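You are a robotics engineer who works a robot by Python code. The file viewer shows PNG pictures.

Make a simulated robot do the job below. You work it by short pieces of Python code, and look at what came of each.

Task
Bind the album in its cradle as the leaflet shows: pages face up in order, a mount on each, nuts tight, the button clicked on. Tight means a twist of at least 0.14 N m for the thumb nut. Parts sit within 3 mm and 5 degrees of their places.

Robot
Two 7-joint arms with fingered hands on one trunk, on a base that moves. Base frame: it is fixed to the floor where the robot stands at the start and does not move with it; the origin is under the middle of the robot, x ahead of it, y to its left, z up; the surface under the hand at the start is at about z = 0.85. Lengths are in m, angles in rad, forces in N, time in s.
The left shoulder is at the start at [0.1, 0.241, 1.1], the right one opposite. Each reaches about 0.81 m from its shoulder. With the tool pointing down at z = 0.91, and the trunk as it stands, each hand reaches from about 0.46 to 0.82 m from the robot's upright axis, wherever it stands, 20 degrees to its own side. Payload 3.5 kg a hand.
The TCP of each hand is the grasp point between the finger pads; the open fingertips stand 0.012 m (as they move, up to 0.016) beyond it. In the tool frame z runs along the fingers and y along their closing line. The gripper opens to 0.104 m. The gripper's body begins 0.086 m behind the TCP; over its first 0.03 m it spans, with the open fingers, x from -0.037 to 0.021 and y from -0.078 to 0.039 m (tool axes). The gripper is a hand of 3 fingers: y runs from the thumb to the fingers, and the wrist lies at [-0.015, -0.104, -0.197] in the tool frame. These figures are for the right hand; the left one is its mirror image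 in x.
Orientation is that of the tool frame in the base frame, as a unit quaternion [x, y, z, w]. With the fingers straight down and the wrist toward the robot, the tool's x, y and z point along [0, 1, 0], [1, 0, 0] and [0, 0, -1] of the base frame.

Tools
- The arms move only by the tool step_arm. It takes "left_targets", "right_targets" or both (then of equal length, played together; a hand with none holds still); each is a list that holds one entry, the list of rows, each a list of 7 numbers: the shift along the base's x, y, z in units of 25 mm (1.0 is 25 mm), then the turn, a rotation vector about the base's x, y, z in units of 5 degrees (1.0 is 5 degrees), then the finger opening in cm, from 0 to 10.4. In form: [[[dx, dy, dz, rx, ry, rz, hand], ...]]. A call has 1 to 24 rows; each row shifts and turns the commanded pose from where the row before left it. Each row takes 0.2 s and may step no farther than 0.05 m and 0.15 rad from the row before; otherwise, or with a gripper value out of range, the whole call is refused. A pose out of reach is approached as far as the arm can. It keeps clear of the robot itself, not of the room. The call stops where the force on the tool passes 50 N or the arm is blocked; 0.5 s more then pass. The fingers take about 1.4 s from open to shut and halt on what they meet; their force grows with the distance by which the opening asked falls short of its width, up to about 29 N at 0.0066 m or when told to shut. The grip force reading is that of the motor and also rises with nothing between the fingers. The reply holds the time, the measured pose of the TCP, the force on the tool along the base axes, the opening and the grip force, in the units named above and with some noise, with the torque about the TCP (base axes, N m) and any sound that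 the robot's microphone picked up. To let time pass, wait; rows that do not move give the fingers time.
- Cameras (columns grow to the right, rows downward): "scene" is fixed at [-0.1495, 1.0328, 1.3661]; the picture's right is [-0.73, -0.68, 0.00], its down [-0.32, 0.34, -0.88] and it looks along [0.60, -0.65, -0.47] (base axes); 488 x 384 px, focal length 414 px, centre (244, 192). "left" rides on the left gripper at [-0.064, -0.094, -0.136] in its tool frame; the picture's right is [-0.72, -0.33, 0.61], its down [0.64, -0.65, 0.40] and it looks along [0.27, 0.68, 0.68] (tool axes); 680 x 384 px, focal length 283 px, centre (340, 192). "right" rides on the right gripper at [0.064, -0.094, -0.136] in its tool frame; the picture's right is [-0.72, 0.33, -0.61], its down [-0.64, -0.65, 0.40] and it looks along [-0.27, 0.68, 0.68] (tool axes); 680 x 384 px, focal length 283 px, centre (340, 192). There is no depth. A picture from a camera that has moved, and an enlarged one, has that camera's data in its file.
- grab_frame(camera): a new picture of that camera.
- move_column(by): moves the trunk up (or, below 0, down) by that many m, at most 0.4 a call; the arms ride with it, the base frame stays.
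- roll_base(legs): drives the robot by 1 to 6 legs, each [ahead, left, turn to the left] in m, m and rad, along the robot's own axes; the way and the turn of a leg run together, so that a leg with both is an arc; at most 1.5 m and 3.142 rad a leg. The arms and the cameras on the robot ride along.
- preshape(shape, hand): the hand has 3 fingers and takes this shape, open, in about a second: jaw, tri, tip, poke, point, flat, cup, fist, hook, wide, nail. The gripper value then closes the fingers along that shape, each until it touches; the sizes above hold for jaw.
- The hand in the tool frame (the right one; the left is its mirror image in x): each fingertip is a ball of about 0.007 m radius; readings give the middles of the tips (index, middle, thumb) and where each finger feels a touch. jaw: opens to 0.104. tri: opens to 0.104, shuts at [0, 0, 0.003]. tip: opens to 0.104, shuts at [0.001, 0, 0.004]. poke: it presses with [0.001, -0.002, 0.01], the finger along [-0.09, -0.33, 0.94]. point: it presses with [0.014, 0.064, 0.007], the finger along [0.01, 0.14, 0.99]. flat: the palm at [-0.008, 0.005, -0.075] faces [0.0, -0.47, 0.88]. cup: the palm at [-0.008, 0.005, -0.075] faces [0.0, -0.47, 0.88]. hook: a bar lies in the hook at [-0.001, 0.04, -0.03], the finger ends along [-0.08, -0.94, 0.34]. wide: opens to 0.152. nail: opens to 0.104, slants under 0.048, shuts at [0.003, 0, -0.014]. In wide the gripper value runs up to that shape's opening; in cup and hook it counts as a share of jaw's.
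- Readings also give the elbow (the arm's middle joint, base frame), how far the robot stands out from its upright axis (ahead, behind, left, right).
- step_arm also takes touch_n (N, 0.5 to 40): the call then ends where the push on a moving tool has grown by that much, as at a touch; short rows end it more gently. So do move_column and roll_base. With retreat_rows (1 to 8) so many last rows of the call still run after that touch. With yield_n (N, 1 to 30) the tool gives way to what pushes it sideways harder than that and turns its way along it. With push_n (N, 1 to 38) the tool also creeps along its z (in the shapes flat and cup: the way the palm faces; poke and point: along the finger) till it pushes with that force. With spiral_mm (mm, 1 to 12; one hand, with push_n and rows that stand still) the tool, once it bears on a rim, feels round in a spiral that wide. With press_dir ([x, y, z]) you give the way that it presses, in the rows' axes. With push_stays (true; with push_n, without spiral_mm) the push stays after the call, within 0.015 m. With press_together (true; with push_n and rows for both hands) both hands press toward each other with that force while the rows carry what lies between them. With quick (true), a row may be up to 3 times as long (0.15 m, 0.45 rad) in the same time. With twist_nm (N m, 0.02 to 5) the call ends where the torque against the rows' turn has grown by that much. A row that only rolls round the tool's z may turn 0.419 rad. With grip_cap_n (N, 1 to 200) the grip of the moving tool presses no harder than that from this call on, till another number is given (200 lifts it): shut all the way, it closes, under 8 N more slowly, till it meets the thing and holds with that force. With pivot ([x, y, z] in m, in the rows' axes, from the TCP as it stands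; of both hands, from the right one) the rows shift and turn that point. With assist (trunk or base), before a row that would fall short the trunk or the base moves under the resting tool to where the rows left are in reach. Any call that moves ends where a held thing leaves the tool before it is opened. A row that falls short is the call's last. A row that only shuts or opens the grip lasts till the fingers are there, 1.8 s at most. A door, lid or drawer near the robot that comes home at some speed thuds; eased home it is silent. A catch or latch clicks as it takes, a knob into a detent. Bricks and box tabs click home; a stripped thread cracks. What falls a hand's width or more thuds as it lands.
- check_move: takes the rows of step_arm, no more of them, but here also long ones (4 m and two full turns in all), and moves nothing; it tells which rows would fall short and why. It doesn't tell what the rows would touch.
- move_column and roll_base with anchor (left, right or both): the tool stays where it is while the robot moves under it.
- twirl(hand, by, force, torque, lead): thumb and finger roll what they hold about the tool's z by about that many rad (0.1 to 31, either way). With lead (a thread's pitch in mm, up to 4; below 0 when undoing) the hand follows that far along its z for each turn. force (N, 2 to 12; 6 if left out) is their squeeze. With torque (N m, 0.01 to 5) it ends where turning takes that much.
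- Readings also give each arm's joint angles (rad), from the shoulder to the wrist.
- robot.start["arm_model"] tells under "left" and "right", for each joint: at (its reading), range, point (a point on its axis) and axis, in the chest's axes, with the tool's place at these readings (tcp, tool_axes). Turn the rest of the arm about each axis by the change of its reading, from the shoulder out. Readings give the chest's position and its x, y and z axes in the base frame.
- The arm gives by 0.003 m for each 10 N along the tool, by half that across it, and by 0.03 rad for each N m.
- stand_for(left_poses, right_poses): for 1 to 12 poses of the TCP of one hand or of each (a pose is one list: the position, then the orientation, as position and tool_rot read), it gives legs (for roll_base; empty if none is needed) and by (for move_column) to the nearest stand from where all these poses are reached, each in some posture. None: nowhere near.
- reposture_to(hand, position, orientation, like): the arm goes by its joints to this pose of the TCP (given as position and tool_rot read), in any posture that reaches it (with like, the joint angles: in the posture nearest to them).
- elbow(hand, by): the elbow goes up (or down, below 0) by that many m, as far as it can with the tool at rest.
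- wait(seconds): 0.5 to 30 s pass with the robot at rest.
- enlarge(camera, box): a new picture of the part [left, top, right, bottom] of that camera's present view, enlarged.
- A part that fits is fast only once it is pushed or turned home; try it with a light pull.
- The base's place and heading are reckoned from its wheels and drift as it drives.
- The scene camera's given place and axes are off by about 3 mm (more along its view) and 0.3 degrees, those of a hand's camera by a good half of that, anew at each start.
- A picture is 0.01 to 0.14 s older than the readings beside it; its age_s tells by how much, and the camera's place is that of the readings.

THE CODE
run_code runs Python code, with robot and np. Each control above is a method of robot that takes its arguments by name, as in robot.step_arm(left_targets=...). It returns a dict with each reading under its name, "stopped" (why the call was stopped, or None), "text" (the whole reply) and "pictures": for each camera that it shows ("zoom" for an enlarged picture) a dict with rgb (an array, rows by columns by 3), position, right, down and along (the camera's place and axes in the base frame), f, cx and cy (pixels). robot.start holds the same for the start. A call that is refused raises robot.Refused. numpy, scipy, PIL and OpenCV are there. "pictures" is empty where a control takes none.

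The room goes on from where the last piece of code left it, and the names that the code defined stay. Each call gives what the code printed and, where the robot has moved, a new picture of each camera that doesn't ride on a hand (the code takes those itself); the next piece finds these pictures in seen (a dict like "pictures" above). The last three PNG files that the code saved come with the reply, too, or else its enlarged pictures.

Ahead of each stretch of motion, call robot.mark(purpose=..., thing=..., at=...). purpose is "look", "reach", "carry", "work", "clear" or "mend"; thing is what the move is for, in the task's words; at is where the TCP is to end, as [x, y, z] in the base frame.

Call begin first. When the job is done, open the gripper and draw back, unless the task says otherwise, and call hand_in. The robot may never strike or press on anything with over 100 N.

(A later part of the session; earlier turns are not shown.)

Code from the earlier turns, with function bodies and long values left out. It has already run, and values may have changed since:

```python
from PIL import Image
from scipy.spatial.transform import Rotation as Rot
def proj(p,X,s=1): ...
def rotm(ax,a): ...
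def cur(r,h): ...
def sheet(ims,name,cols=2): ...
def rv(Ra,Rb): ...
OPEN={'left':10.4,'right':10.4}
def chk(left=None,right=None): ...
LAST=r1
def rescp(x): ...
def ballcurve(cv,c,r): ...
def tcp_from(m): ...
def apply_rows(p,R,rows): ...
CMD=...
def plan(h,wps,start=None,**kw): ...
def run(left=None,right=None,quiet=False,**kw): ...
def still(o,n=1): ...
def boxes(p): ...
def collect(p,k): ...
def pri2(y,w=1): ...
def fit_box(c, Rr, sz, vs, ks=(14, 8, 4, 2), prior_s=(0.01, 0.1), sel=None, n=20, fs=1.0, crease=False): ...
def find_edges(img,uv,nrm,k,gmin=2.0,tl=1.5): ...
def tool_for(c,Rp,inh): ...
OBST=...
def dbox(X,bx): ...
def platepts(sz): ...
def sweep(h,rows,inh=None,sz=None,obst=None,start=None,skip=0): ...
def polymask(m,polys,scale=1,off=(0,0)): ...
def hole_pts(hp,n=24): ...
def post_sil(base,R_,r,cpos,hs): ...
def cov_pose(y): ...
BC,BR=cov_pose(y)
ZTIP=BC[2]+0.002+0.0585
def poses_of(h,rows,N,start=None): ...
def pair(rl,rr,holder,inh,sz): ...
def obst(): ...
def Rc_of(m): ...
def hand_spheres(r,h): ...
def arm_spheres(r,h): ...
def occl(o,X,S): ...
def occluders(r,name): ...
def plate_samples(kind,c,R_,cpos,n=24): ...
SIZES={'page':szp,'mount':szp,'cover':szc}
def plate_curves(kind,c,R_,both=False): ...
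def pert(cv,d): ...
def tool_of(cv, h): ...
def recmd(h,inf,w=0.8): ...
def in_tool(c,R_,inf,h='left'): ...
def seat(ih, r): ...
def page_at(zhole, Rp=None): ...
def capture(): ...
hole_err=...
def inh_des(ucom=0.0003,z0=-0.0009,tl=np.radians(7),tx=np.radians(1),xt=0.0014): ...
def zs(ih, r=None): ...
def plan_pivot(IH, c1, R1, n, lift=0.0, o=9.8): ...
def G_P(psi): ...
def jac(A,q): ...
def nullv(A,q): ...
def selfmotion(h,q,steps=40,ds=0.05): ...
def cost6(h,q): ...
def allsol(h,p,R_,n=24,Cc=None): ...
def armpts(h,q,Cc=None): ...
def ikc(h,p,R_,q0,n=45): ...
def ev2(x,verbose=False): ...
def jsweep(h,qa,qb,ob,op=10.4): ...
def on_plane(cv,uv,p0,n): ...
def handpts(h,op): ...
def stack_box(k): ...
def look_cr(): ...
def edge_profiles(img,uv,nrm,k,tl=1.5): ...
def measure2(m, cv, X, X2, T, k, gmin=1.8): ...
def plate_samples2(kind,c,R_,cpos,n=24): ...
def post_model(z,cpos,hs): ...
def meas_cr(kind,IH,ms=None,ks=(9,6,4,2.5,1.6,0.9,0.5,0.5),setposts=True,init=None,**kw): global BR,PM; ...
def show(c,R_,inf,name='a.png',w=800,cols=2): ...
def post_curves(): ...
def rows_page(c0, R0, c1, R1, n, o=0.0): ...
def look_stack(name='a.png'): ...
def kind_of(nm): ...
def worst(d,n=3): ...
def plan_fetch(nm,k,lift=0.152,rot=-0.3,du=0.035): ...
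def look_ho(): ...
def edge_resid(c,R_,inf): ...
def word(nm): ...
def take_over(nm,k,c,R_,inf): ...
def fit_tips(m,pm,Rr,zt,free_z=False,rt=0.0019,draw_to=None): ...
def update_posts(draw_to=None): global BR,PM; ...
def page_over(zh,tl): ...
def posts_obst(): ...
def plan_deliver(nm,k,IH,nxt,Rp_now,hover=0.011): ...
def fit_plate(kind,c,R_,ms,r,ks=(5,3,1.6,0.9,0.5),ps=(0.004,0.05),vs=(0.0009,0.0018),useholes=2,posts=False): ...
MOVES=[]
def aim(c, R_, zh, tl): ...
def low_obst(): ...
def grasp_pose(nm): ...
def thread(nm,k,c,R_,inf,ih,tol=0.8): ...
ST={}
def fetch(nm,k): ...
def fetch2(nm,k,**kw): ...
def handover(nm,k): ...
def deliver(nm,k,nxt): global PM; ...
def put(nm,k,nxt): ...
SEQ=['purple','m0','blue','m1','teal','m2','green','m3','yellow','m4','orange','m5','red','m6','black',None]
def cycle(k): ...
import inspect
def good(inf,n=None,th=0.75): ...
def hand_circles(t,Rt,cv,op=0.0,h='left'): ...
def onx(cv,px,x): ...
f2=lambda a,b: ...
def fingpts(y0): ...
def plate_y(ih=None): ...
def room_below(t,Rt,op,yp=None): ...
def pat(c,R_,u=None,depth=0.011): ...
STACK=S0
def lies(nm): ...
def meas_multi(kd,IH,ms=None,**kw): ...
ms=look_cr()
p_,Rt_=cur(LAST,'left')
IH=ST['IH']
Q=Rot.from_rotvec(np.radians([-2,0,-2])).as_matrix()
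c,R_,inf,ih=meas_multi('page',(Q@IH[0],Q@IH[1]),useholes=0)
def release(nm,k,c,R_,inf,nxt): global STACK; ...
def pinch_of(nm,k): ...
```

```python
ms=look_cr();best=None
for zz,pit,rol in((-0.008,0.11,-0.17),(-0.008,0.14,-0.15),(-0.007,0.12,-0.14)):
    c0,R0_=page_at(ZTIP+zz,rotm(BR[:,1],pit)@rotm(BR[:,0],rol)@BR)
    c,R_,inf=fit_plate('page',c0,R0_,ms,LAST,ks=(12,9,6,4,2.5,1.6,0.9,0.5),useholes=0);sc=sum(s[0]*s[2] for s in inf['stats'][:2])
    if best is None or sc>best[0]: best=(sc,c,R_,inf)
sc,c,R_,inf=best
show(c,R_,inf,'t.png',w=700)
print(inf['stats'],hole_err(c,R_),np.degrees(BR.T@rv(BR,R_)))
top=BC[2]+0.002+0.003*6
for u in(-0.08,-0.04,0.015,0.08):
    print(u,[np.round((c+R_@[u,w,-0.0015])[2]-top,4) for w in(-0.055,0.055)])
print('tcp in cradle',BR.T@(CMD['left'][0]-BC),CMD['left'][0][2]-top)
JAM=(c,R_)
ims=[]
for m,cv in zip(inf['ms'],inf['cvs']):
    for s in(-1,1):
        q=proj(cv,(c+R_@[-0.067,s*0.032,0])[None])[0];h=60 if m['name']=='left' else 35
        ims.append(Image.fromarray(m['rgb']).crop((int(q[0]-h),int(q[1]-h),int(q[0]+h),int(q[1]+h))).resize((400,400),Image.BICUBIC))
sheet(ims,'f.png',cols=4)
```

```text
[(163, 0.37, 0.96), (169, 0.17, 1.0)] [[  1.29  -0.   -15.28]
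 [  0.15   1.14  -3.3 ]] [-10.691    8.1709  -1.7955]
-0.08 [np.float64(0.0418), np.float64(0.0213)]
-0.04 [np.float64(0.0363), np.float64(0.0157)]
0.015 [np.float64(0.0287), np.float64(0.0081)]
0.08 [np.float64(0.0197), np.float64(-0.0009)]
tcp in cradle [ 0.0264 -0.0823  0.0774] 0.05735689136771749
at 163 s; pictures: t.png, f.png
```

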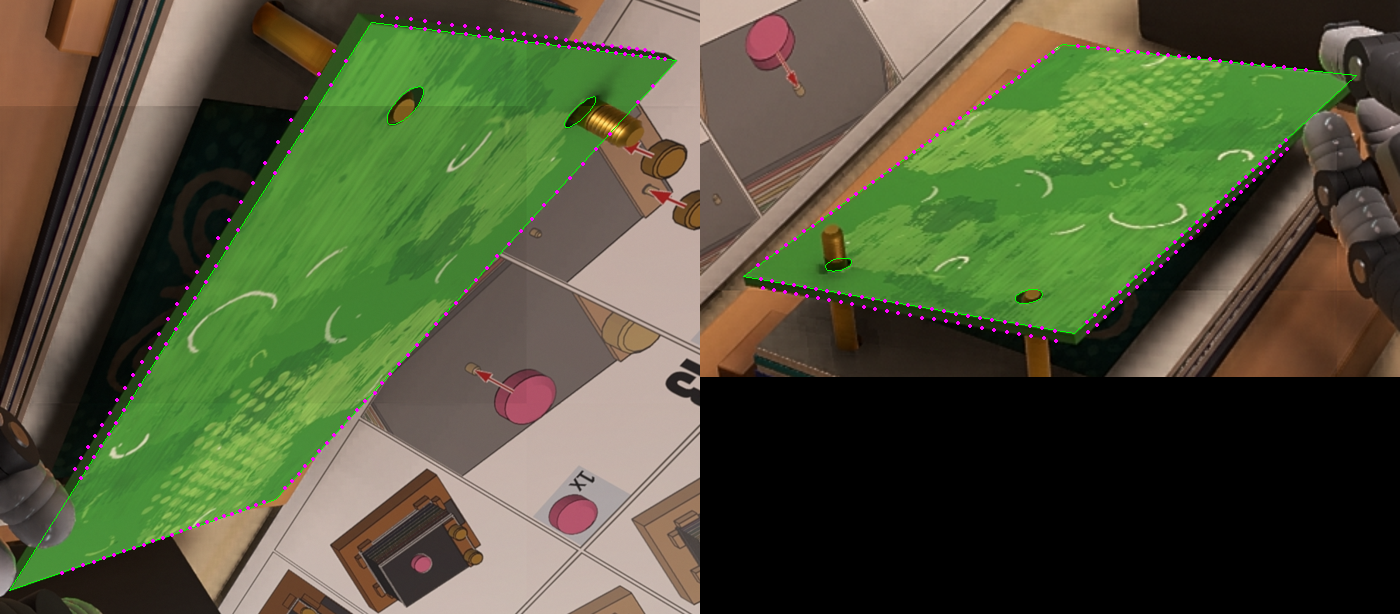

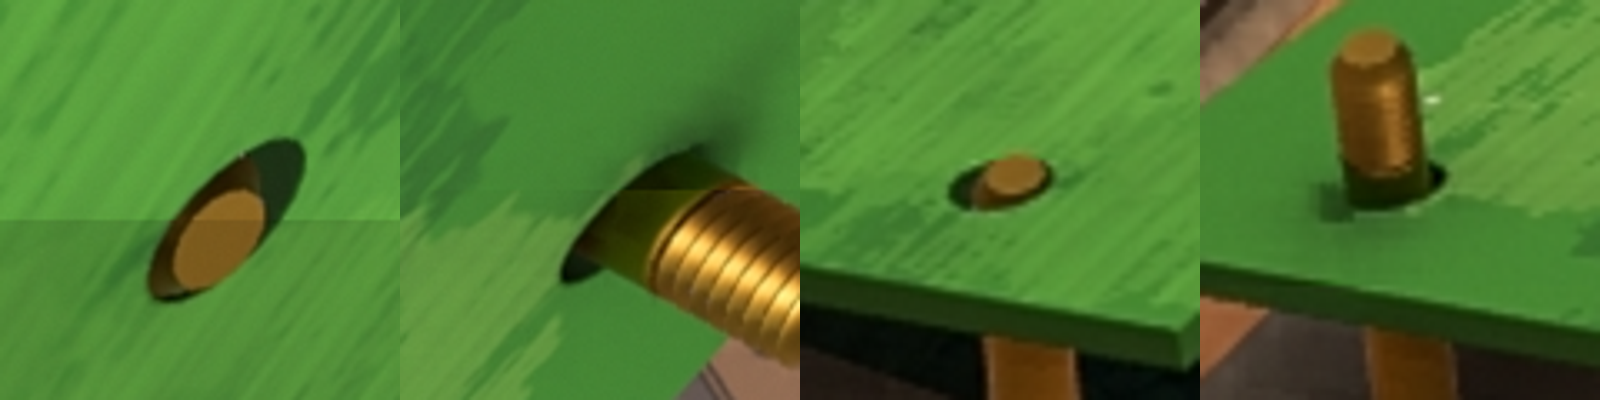

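```python
S0=STACK;STACK=6;rl,rd,pe=pat(*JAM,u=-0.02,depth=0.014);STACK=S0
print(worst(sweep('left',rl+rd,obst={**OBST,**posts_obst()}),4))
ck=chk(left=rl+rd)
if ck[1].startswith('every'):
    robot.mark(purpose='mend',thing='green page',at=list(map(float,pe)))
    r=run(left=rl,quiet=True);r=run(left=rd,touch_n=4)
    print(lies('green'))
```

```text
gap 0.005 clear [np.float64(13.4), np.float64(12.1), np.float64(11.0), np.float64(9.3), np.float64(3.9)] room 0.032000000000000035
(9, 'every row is in reach')
[('cradle', (0.016, 8)), ('table', (0.034, 8)), ('post-1', (0.037, 4)), ('post1', (0.084, 7))]
  err left [ 0.6 -1.2  1.5] [-0.04 -0.05 -0.01]
t=165.9 stopped=None
 left p=[0.2426, 0.6673, 0.9424] F=[0.3, 0.0, -0.4] M=[-0.02, -0.02, 0.0] op=0.0112 gf=0.1 q=[-0.65, 0.75, 1.18, 2.05, -1.26, 1.24, -0.86]
   left joints allow a turn about the tool's z of=[1.745, -5.061] 
 left joints allow a turn about the tool's z of: [1.745, -5.061]
lies at [ 0.3  0.8 -0.7] [0.1 0.3 0.1] [(123, 0.16, 0.95)]
True
at 166 s; pictures: scene, s.png
```

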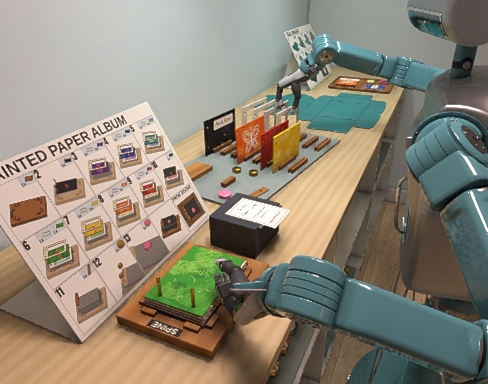

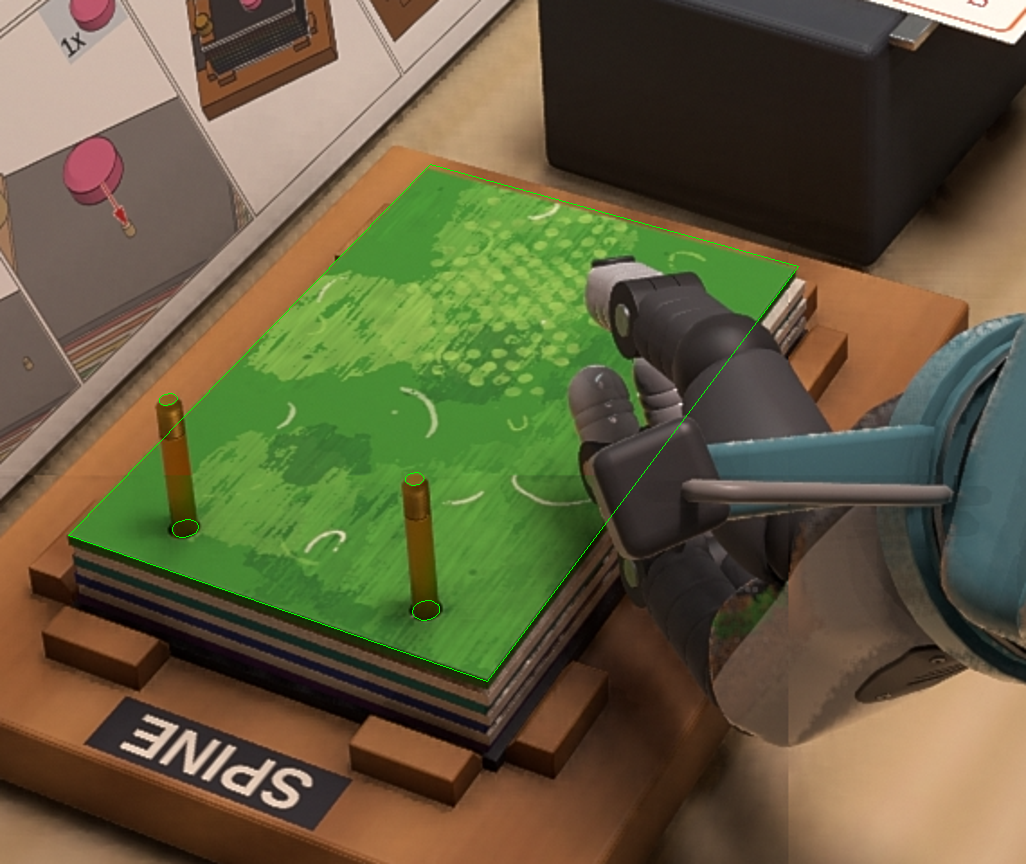

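```python
def put(nm,k,nxt):
    c,R_,inf,ih=thread(nm,k,ST['c'],ST['R'],ST['inf'],ST['IH']);ST.update(c=c,R=R_,inf=inf,IH=ih);show(c,R_,inf,'t.png',w=600);assert good(inf)
    return release(nm,k,c,R_,inf,nxt)
def cycle(k):
    nm,nxt=SEQ[k-1],SEQ[k];assert STACK==k-1
    rl,rr,inhR,pH=plan_fetch(nm,k);w_=worst(sweep('left',rl,obst={**OBST,**posts_obst()}),2);print('left way',w_);assert w_[0][1][0]>0.008
    fetch(nm,k);handover(nm,k);deliver(nm,k,nxt);ok=put(nm,k,nxt);print('flat:',ok)
    for m_ in MOVES[-3:]:
        if m_[0]==nm: print(m_)
cycle(8)
```

```text
left way [('cradle', (0.016, 0)), ('table', (0.035, 0))]
m3 right touch [[0.006, 0.002, 0.0039], [-0.0105, 0.0027, 0.004], [-0.0008, -0.0007, 0.0036]] 24.3
(18, 'every row is in reach') [('yellow', (0.028, 8)), ('orange', (0.031, 3)), ('red', (0.037, 7)), ('m4', (0.041, 3))] 0.107 0.017
  (cmd reset) right [-0.1674  2.9735 -3.313 ] [ 0.1867 -0.2694 -0.2601]
at hand-over [-1.5  0.2 -0.1] [-3.8 -1.9 -1.5] [(288, 0.34, 0.96), (228, 0.29, 0.98), (174, 0.43, 0.93)] qL [-0.34  1.07  0.81  2.28 -1.15  1.   -1.58]
round it: tcp error in plate [-1.  0. -0.] [(269, 0.31, 0.97), (230, 0.31, 0.99), (154, 0.36, 0.95)]
left touch [[-0.0055, 0.001, 0.003], [0.0108, 0.0003, 0.0037], [0.0004, -0.0017, 0.0022]] 25.5 [0.08, -0.07, -0.32]
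held by left: tcp in plate [ 39.3 -50.    0. ] turn [ 3.8 -0.3 -6.6] [(297, 0.27, 0.96), (224, 0.3, 0.99), (134, 0.39, 0.93)] [[-0.005, 0.0024, 0.0032], [0.011, -0.0004, 0.0043], [-0.0001, -0.0009, 0.003]] 0.0187
posts vs first place [-0.49 -0.2   0.  ] -0.16 step [ 0.    0.12 -0.1 ] 0.35 [0.11 0.09]
(14, 'every row is in reach') [('post1', (0.011, 13)), ('post-1', (0.011, 13)), ('stack', (0.019, 12))] [('yellow', (0.017, 13))]
qL [-0.68  0.73  1.2   2.4  -1.52  1.13 -0.37]
tcp in page [ 39.3 -50.2  -0.1] turn in hand [ 0.02 -0.99  2.98] [(292, 0.35, 0.89), (329, 0.22, 1.0), (15, 0.42, 0.8), (48, 0.44, 0.98)] 
 tool-cmd [-0.   2.3  3.1] posts moved [-0.02 -0.   -0.13] 
 holes [[-2.8, -0.34, 21.09], [-1.79, -0.31, 19.52]] tilt [ 1.45 -4.86  0.84]
tcp in page [ 39.5 -50.1  -0.1] turn in hand [-0.27 -1.52  3.12] [(292, 0.39, 0.92), (332, 0.25, 1.0), (4, 0.86, 0.5), (37, 0.46, 0.97)] 
 tool-cmd [0.1 1.6 2.7] posts moved [-0.02  0.    0.25] 
 holes [[-3.26, -3.65, 11.86], [-1.18, -3.6, 10.65]] tilt [ 1.16 -4.46  1.83]
tcp in page [ 39.1 -49.7   0.1] turn in hand [ 0.2  -0.36 -1.81] [(280, 0.32, 0.91), (327, 0.24, 0.99), (0, 0, 0), (26, 0.31, 1.0)] 
 tool-cmd [0.4 1.5 2.4] posts moved [-0.06  0.05  0.78] 
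 holes [[1.02, -0.64, 1.02], [1.11, -0.63, 1.9]] tilt [-0.79 -8.86  0.14]
tcp in page [ 38.5 -49.5   0.2] turn in hand [ 0.27  0.36 -0.21] [(288, 0.32, 0.89), (329, 0.24, 0.99), (0, 0, 0), (26, 0.3, 1.0)] 
 tool-cmd [-0.8  1.   2.6] posts moved [-0.05  0.04  0.79] 
 holes [[0.94, -1.1, 1.2], [0.85, -1.1, 1.72]] tilt [-0.47 -9.13 -0.04]
Traceback (most recent call last):
  File "code106", line 10, in <module>
    cycle(8)
    ~~~~~^^^
  File "code106", line 7, in cycle
    fetch(nm,k);handover(nm,k);deliver(nm,k,nxt);ok=put(nm,k,nxt);print('flat:',ok)
                                                    ~~~^^^^^^^^^^
  File "code106", line 2, in put
    c,R_,inf,ih=thread(nm,k,ST['c'],ST['R'],ST['inf'],ST['IH']);ST.update(c=c,R=R_,inf=inf,IH=ih);show(c,R_,inf,'t.png',w=600);assert good(inf)
                ~~~~~~^^^^^^^^^^^^^^^^^^^^^^^^^^^^^^^^^^^^^^^^^
  File "code78", line 10, in thread
    assert it<3,'not lined up'
           ^^^^
AssertionError: not lined up
at 180 s; pictures: scene, h.png, t.png
```

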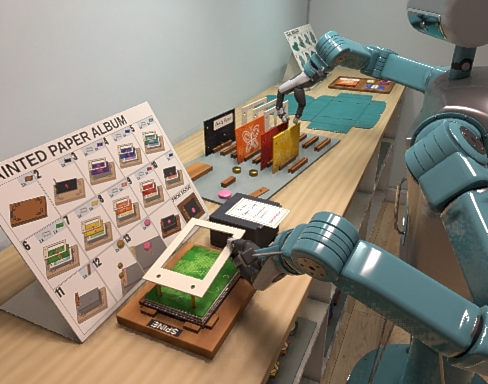

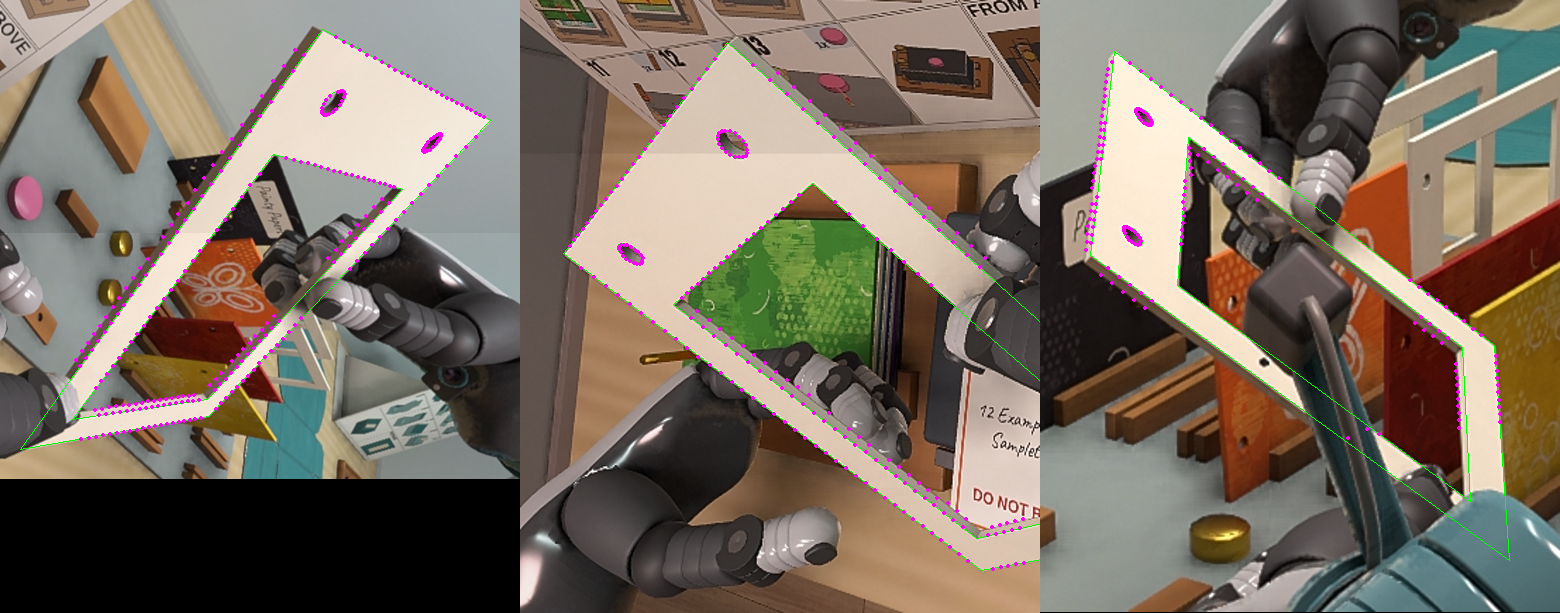

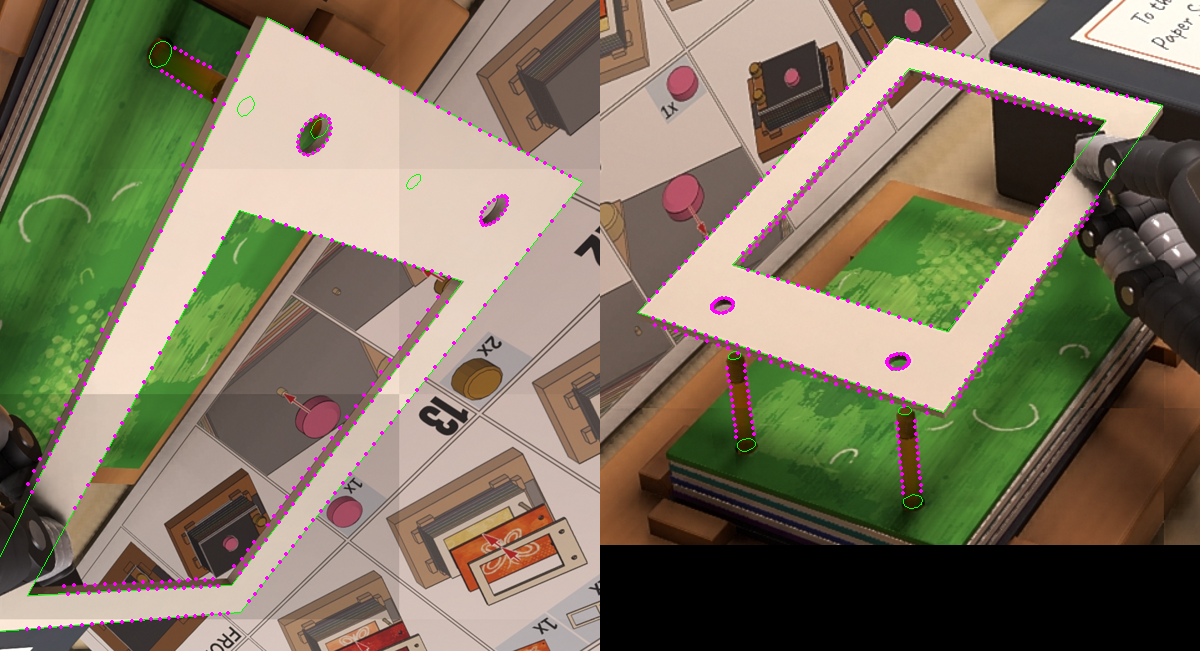

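```python
def holeviews(c,R_,inf,name='f.png'):
    ims=[]
    for m,cv in zip(inf['ms'],inf['cvs']):
        for s in(-1,1):
            q=proj(cv,(c+R_@[-0.067,s*0.032,0])[None])[0];h=60 if m['name']=='left' else 35
            ims.append(Image.fromarray(m['rgb']).crop((int(q[0]-h),int(q[1]-h),int(q[0]+h),int(q[1]+h))).resize((400,400),Image.BICUBIC))
    sheet(ims,name,cols=4)
Q=Rot.from_rotvec(np.radians([0.2,-1.5,1.1])).as_matrix();IH=ST['IH']
c,R_,inf,ih=meas_multi('mount',(Q@IH[0],Q@IH[1]));show(c,R_,inf,'t.png',w=700);holeviews(c,R_,inf)
print(LAST['left_touch'],LAST['left_fingertips'],LAST['left_contact_force'],LAST['left_finger_force'],LAST['time'])
for m_ in MOVES[-3:]: print(m_)
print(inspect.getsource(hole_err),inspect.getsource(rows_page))
```

```text
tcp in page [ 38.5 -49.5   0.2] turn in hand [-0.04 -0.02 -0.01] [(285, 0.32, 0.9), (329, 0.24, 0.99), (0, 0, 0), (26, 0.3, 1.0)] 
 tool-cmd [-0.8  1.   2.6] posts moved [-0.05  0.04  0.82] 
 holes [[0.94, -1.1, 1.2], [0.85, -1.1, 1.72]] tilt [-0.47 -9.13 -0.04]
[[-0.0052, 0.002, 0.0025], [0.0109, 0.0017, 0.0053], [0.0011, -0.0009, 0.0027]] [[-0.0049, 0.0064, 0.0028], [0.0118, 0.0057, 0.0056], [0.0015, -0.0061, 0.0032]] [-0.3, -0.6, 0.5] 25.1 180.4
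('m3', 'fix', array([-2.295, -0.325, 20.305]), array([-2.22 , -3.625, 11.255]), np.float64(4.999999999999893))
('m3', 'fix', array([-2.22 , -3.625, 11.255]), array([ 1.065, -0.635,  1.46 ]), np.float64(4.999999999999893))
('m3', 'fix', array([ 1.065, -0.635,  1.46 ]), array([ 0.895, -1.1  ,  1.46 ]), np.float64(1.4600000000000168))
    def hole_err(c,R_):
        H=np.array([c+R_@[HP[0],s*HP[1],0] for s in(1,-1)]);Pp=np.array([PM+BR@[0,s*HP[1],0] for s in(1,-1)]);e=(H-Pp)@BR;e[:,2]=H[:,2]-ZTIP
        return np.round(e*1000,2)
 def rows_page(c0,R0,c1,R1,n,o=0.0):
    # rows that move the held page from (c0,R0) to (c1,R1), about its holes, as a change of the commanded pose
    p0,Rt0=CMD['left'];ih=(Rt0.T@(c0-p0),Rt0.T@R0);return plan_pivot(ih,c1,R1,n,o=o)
at 180 s; pictures: t.png, f.png
```

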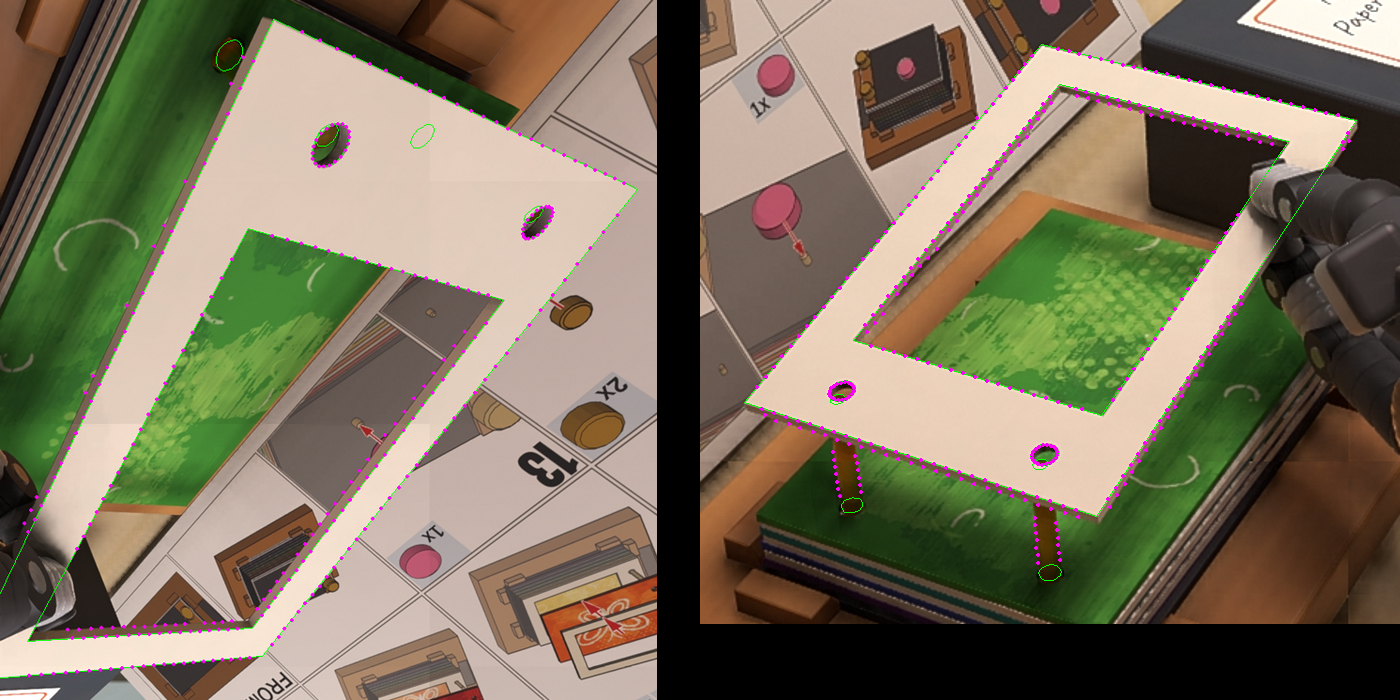

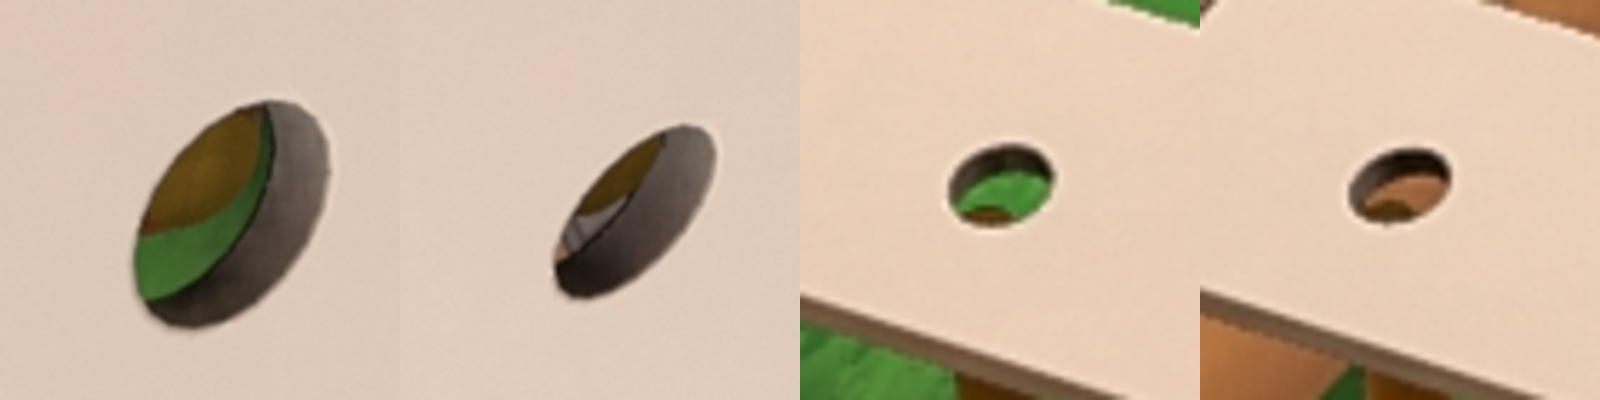

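```python
he=hole_err(c,R_);lat=-BR@[he[:,0].mean()/1000,he[:,1].mean()/1000,0]*[1,1,0]
t,Rt=tool_of(inf['cvs'][0],'left');ST.update(c=c,R=R_,inf=inf,IH=ih);print(room_below(t,Rt,0.0))
r=run(left=[[lat[0]/0.025,lat[1]/0.025,0,0,0,0,0.0]]+[[0,0,-0.004/0.025,0,0,0,0.0]]*2,touch_n=3)
c,R_,inf,ih=meas_multi('mount',ih,useholes=0);show(c,R_,inf,'t.png',w=700);holeviews(c,R_,inf)
ST.update(c=c,R=R_,inf=inf,IH=ih);print(LAST['left_touch'],LAST['left_fingertips'])
```

```text
0.030000000000000034
  err left [0.8 0.7 1.3] [0.39 0.1  0.11]
t=181.4 stopped=None
 left p=[0.269, 0.6192, 0.9446] F=[0.1, -1.0, -0.7] M=[0.0, -0.02, 0.01] op=0.0 gf=24.9 q=[-0.66, 0.74, 1.14, 2.3, -1.42, 1.14, -0.45]
   left_touch=[[-0.0048, 0.0016, 0.0035], [0.0117, 0.0005, 0.005], [0.0014, -0.0017, 0.0036]]
   left joints allow a turn about the tool's z of=[0.524, -4.712] 
 left joints allow a turn about the tool's z of: [0.524, -4.712]
tcp in page [ 38.4 -49.6   0.1] turn in hand [ 0.1  -0.16  0.  ] [(238, 0.32, 0.94), (285, 0.17, 0.99), (1, 0.13, 1.0), (10, 0.51, 0.9)] 
 tool-cmd [-0.4  2.   2.2] posts moved [0.01 0.03 0.12] 
 holes [[-0.66, 0.72, -7.51], [-0.79, 0.72, -6.94]] tilt [-0.52 -9.28 -0.08]
[[-0.0048, 0.0016, 0.0035], [0.0117, 0.0005, 0.005], [0.0014, -0.0017, 0.0036]] [[-0.0048, 0.0057, 0.0042], [0.0118, 0.0057, 0.0056], [0.0015, -0.0061, 0.0032]]
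at 181 s; pictures: scene, t.png, f.png
```

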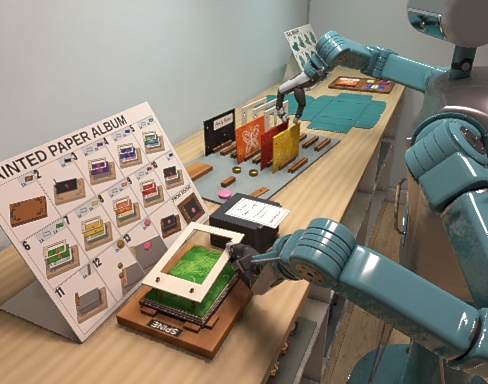

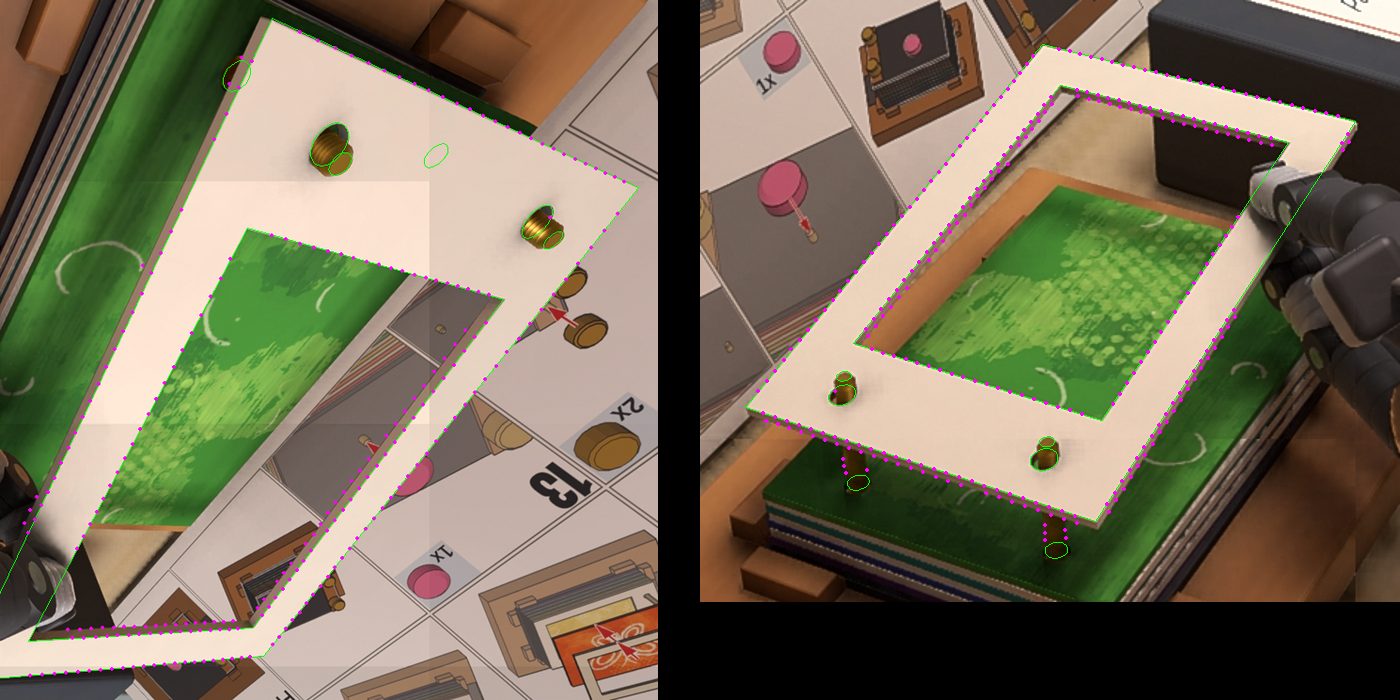

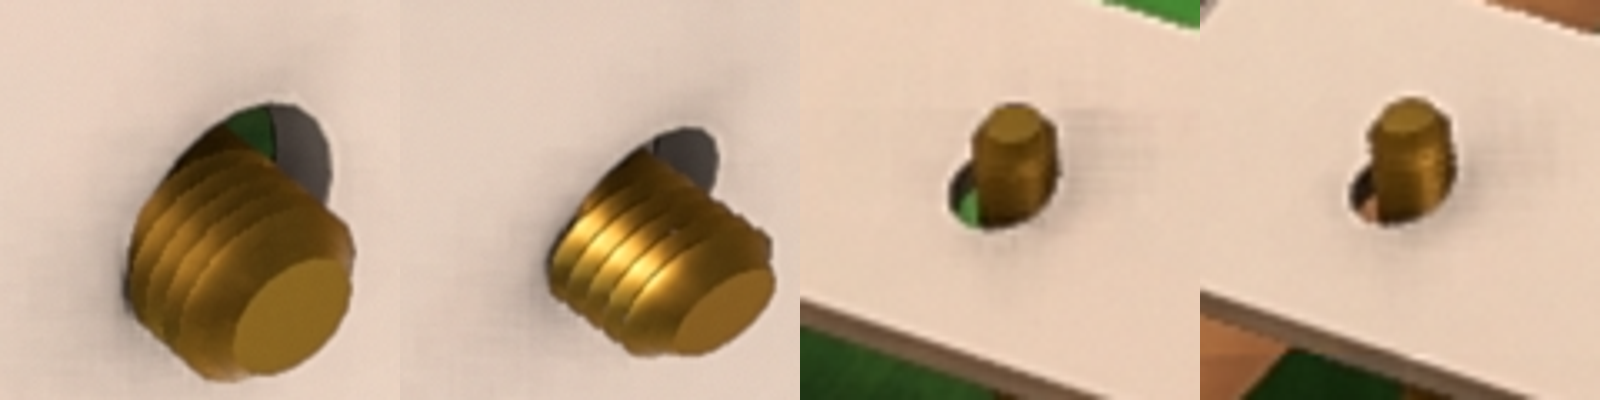

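```python
print(release('m3',8,c,R_,inf,'yellow'))
```

```text
lowered by 13.0 up 0 spine gap 13.2 every row is in reach
lies at [-3.2 -2.   1. ] [ 0.1 -0.6  0.1] [(217, 0.44, 0.76)]
False
at 183 s; pictures: scene, s.png
```

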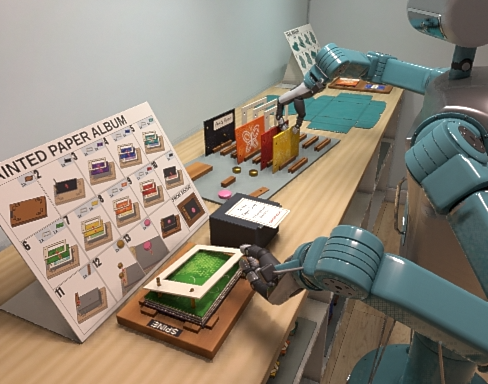

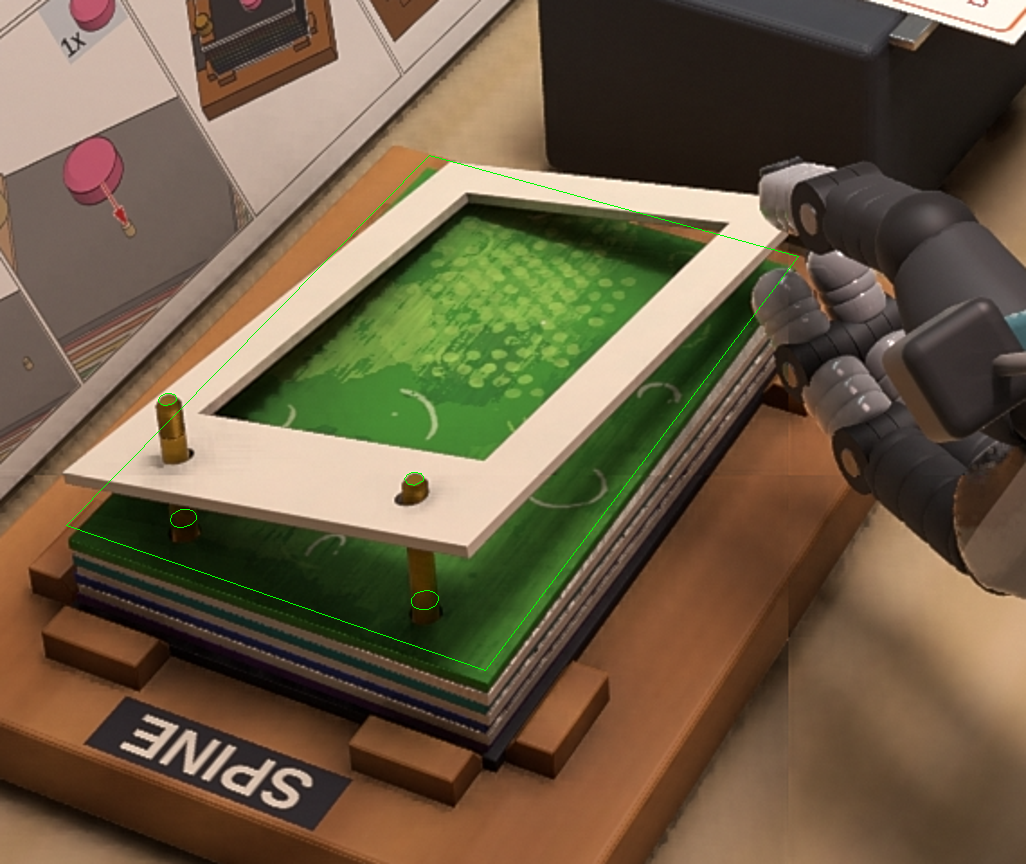

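```python
def fit_hung(nm):
    ms=look_cr();best=None;top=BC[2]+0.002+0.003*(STACK-1)
    for zn in(-0.004,-0.009,-0.015):
        zm=ZTIP+zn-0.006;pit=np.arcsin((zm-0.0015-top-0.0095)/0.147)
        c0,R0_=page_at(zm,rotm(BR[:,1],pit)@rotm(BR[:,0],-0.18)@BR)
        c,R_,inf=fit_plate(kind_of(nm),c0,R0_,ms,LAST,ks=(12,9,6,4,2.5,1.6,0.9,0.5),useholes=0);sc=sum(s[0]*s[2] for s in inf['stats'][:2])
        if best is None or sc>best[0]: best=(sc,c,R_,inf)
    sc,c,R_,inf=best;show(c,R_,inf,'t.png',w=600);print(inf['stats'],hole_err(c,R_).tolist(),np.degrees(BR.T@rv(BR,R_)));assert good(inf,th=0.88)
    return c,R_
def mend(nm,u=-0.005,depth=0.013):
    global STACK
    J=fit_hung(nm);STACK-=1
    try: rl,rd,pe=pat(*J,u=u,depth=depth)
    finally: STACK+=1
    w_=worst(sweep('left',rl+rd,obst={**OBST,**posts_obst()}),2);print(w_);assert chk(left=rl+rd)[1].startswith('every') and w_[0][1][0]>0.005
    robot.mark(purpose='mend',thing=word(nm),at=list(map(float,pe)))
    r=run(left=rl,quiet=True);r=run(left=rd,touch_n=4,quiet=True);print(r['stopped'])
    return lies(nm)
print(mend('m3'))
```

```text
[(268, 0.24, 0.94), (315, 0.18, 0.99)] [[0.35, -0.58, -18.01], [-0.9, 0.52, -6.25]] [-10.5265   5.5955  -1.6422]
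gap 0.006 clear [np.float64(14.7), np.float64(12.4), np.float64(10.0), np.float64(5.0)] room 0.03550000000000004
(8, 'every row is in reach')
[('cradle', (0.018, 7)), ('table', (0.035, 7))]
None
lies at [-0.7 -2.2  0.5] [ 0.1  0.  -1. ] [(210, 0.11, 0.96)]
True
at 186 s; pictures: scene, t.png, s.png
```

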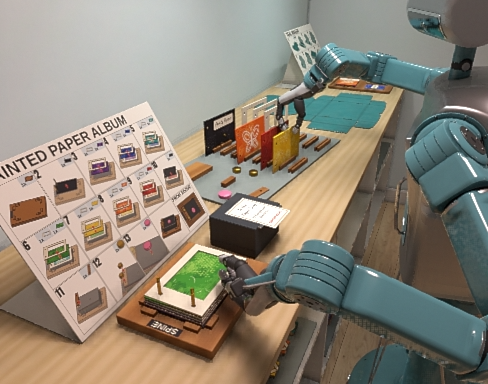

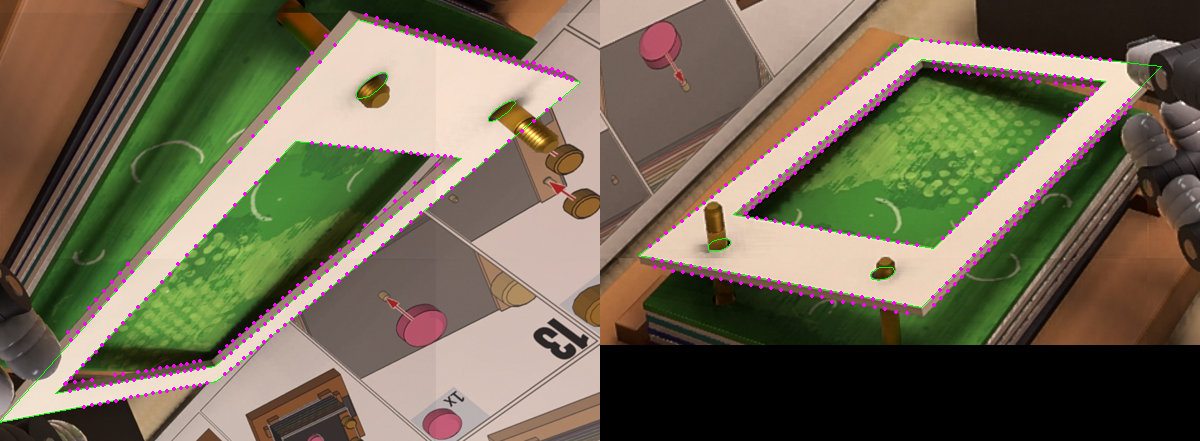

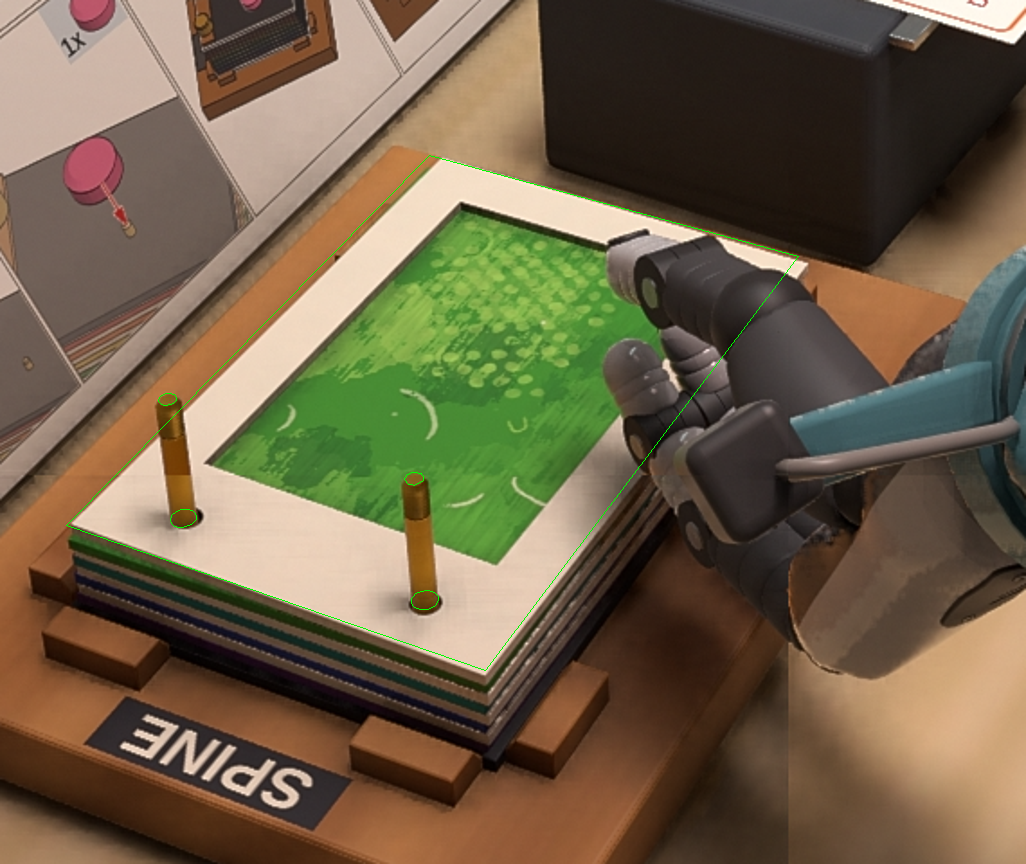

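```python
def pinch_of(nm,k):
    kd=kind_of(nm)
    if kd=='mount':
        u,psi=(0.02,20) if k<=10 else (0.025,22);psi=np.radians(psi);w=-0.0475-(0.004*np.cos(psi)-0.002*np.sin(psi))
    else:
        u,psi=0.03,np.radians(30);w=-SIZES[kd][1]/2+0.0065
    return np.array([u,w,0]),psi,np.radians(7.0 if k<=9 else (7.5 if k<=12 else 8.5))
def meas(kd,ih,ks,**kw):
    ms=look_cr();c,R_,inf,ih2=meas_cr(kd,ih,ms=ms,setposts=False,ks=ks,**kw)
    if not good(inf,th=0.82): c,R_,inf,ih2=meas_multi(kd,ih,ms=ms,**kw)
    ST.update(c=c,R=R_,inf=inf,IH=ih2);show(c,R_,inf,'t.png',w=600);assert good(inf)
    return c,R_,inf,ih2
def thread(nm,k,c,R_,inf,ih,tol=0.8):
    kd=kind_of(nm);tl=pinch_of(nm,k)[2];half=SIZES[kd][2]/2
    def toward(c,R_,z,gain):
        he=hole_err(c,R_).mean(0)/1000;c1,R1=aim(c,R_,z,tl);return c1+BR@[(1-gain)*he[0],(1-gain)*he[1],0],R1
    for it in range(4):
        he=hole_err(c,R_)
        if np.hypot(he[:,0],he[:,1]).max()<(tol+0.7 if it else tol) and he[:,2].max()<10: break
        assert it<3,'not lined up'
        z=ZTIP+half+0.0035
        if he[:,2].min()<7: z=ZTIP+he[:,2].mean()/1000
        rows=rows_page(c,R_,*toward(c,R_,z,0.75 if it==0 else 0.85),2 if it==0 else 1)+still(0.0)
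        r=run(left=rows,quiet=True);assert not r['stopped']
        c,R_,inf,ih=meas(kd,ih,(5,3,1.6,0.9,0.5,0.5))
        MOVES.append((nm,'fix',he.mean(0),hole_err(c,R_).mean(0),(z-ZTIP)*1000))
    he=hole_err(c,R_);t,Rt=tool_of(inf['cvs'][0],'left');room=room_below(t,Rt,0.0)+0.0005
    spine=(c+R_@[-SIZES[kd][0]/2,0,-half])[2]-(BC[2]+0.002+0.003*STACK)-0.002
    dz=min(room,spine);n=int(np.ceil(dz/0.0042));g=0.6
    c1=c-BR@[g*he[:,0].mean()/1000,g*he[:,1].mean()/1000,min(dz/n,max(0.0,he[:,2].min()/1000-half-0.001))];d1=(c-c1)@BR[:,2];n=int(np.ceil((dz-d1)/0.0042))
    rows=rows_page(c,R_,c1,R_,1)+[[0,0,-(dz-d1)/n/0.025,0,0,0,0.0]]*n
    r=run(left=rows,touch_n=3,quiet=True);print('thread',round(dz*1000,1),'room',room,r['stopped'],r['left_contact_force'])
    c,R_,inf,ih=meas(kd,ih,(7,5,3,1.6,0.9,0.5,0.5),useholes=0)
    MOVES.append((nm,'thread',he.mean(0),hole_err(c,R_).mean(0),-dz*1000))
    return c,R_,inf,ih
def release(nm,k,c,R_,inf,nxt,op=0.9):
    global STACK
    he=hole_err(c,R_);assert np.hypot(he[:,0],he[:,1]).max()<1.7 and he[:,2].max()<-1.0,'not threaded'
    t,Rt=tool_of(inf['cvs'][0],'left');up=max(0,-room_below(t,Rt,op)-0.0005)
    spine=(c+R_@[-SIZES[kind_of(nm)][0]/2,0,-0.002])[2]-(BC[2]+0.002+0.003*STACK)
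    p0,R0=CMD['left'];back=-R0[:,2];OPEN['left']=op
    rl=[[0,0,0.5*up/0.025,0,0,0,op]]*2;p1=p0+[0,0,up]
    pe=p1+back*0.04+[0,0,0.022];rl+=plan('left',[(p1+back*0.024+[0,0,0.0015],R0),(pe,R0)],start=(p1,R0),v=0.02)
    rr=None
    if nxt:
        pg,Rg,g=grasp_pose(nxt);rr=plan('right',[(pg,Rg)],v=0.01)
    robot.mark(purpose='clear',thing=word(nm),at=list(map(float,pe)))
    print('up',round(up*1000,1),'spine gap',round(spine*1000,1),chk(left=rl,right=rr)[1])
    r=run(left=rl,right=rr,quiet=True);assert not r['stopped']
    STACK+=1
    return lies(nm)
def cycle(k,rel=True):
    nm,nxt=SEQ[k-1],SEQ[k];assert STACK==k-1
    rl,rr,inhR,pH=plan_fetch(nm,k);w_=worst(sweep('left',rl,obst={**OBST,**posts_obst()}),2);print('left way',w_);assert w_[0][1][0]>0.008
    fetch(nm,k);handover(nm,k);deliver(nm,k,nxt)
    c,R_,inf,ih=thread(nm,k,ST['c'],ST['R'],ST['inf'],ST['IH'])
    for m_ in MOVES[-3:]:
        if m_[0]==nm: print(m_)
    if rel: print('flat:',release(nm,k,c,R_,inf,nxt))
cycle(9,rel=False)
```

```text
left way [('cradle', (0.019, 0)), ('table', (0.037, 0))]
yellow right touch [[0.0078, 0.0008, 0.0046], [-0.0094, 0.0011, 0.0037], [0.001, -0.0018, 0.0018]] 25.5
(15, 'every row is in reach') [('red', (0.036, 2)), ('box', (0.067, 12)), ('orange', (0.106, 2))] 0.1 0.015
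  (cmd reset) right [-3.4266 -0.7595  2.2304] [ 0.2006 -0.0739  0.1378]
at hand-over [-1.2 -0.8  4. ] [-1.6 -1.8 -0. ] [(174, 0.36, 0.9), (153, 0.33, 0.99), (55, 0.23, 0.95)] qL [-0.28  1.17  0.79  2.2  -1.1   1.06 -1.61]
round it: tcp error in plate [ 0.1  0.1 -0.3] [(156, 0.3, 0.97), (151, 0.35, 0.99), (105, 0.41, 0.9)]
left touch [[-0.0061, 0.0, 0.0038], [0.0114, 0.0004, 0.0037], [0.0002, -0.0026, 0.0028]] 25.0 [0.39, 0.05, -0.11]
held by left: tcp in plate [ 30.  -47.8  -1.4] turn [ 1.4  2.  -2.7] [(167, 0.28, 0.97), (148, 0.33, 0.99), (84, 0.33, 0.76)] [[-0.0062, 0.0002, 0.0038], [0.0126, -0.0005, 0.0028], [-0.0002, -0.0028, 0.0019]] 0.0164
posts vs first place [-0.47 -0.11  0.  ] -0.18 step [ 0.02  0.09 -0.5 ] 0.37 [0.11 0.09]
(18, 'every row is in reach') [('post1', (0.011, 14)), ('post-1', (0.011, 14)), ('stack', (0.011, 14))] [('m4', (0.019, 17))]
qL [-0.65  0.72  1.15  2.3  -1.42  1.13 -0.49]
tcp in page [ 29.6 -47.6  -1.9] turn in hand [0.76 0.72 1.03] [(170, 0.37, 0.98), (203, 0.19, 0.93), (13, 0.16, 0.85), (47, 0.52, 0.83)] 
 tool-cmd [0.6 0.4 2.5] posts moved [ 0.08 -0.    0.36] 
 holes [[2.16, 2.16, 16.66], [1.41, 2.18, 15.24]] tilt [ 1.23 -6.45 -0.74]
tcp in page [ 29.6 -47.4  -2.1] turn in hand [ 0.03  0.03 -0.02] [(168, 0.38, 0.98), (210, 0.21, 0.94), (1, 0.01, 1.0), (27, 0.35, 0.81)] 
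 tool-cmd [0.4 1.3 2.4] posts moved [-0.04  0.03  0.5 ] 
 holes [[-0.62, 0.22, 4.79], [-0.52, 0.22, 4.92]] tilt [-0.11 -6.55  0.09]
thread 21.0 room 0.021000000000000026 None [-1.1, -1.0, 0.4]
tcp in page [ 31.4 -46.3  -3.3] turn in hand [-0.19  0.26  0.7 ] [(123, 0.44, 0.87), (172, 0.12, 0.98), (10, 0.62, 0.8), (11, 0.21, 1.0)] 
 tool-cmd [0.  1.5 3.3] posts moved [0.19 0.06 1.79] 
 holes [[-2.3, -1.02, -12.63], [-2.42, -1.02, -12.66]] tilt [ 0.02 -5.71 -0.11]
('yellow', 'fix', array([ 1.785,  2.17 , 15.95 ]), array([-0.57 ,  0.22 ,  4.855]), np.float64(4.999999999999893))
('yellow', 'thread', array([-0.57 ,  0.22 ,  4.855]), array([ -2.36 ,  -1.02 , -12.645]), np.float64(-21.000000000000025))
at 200 s; pictures: scene, h.png, t.png
```

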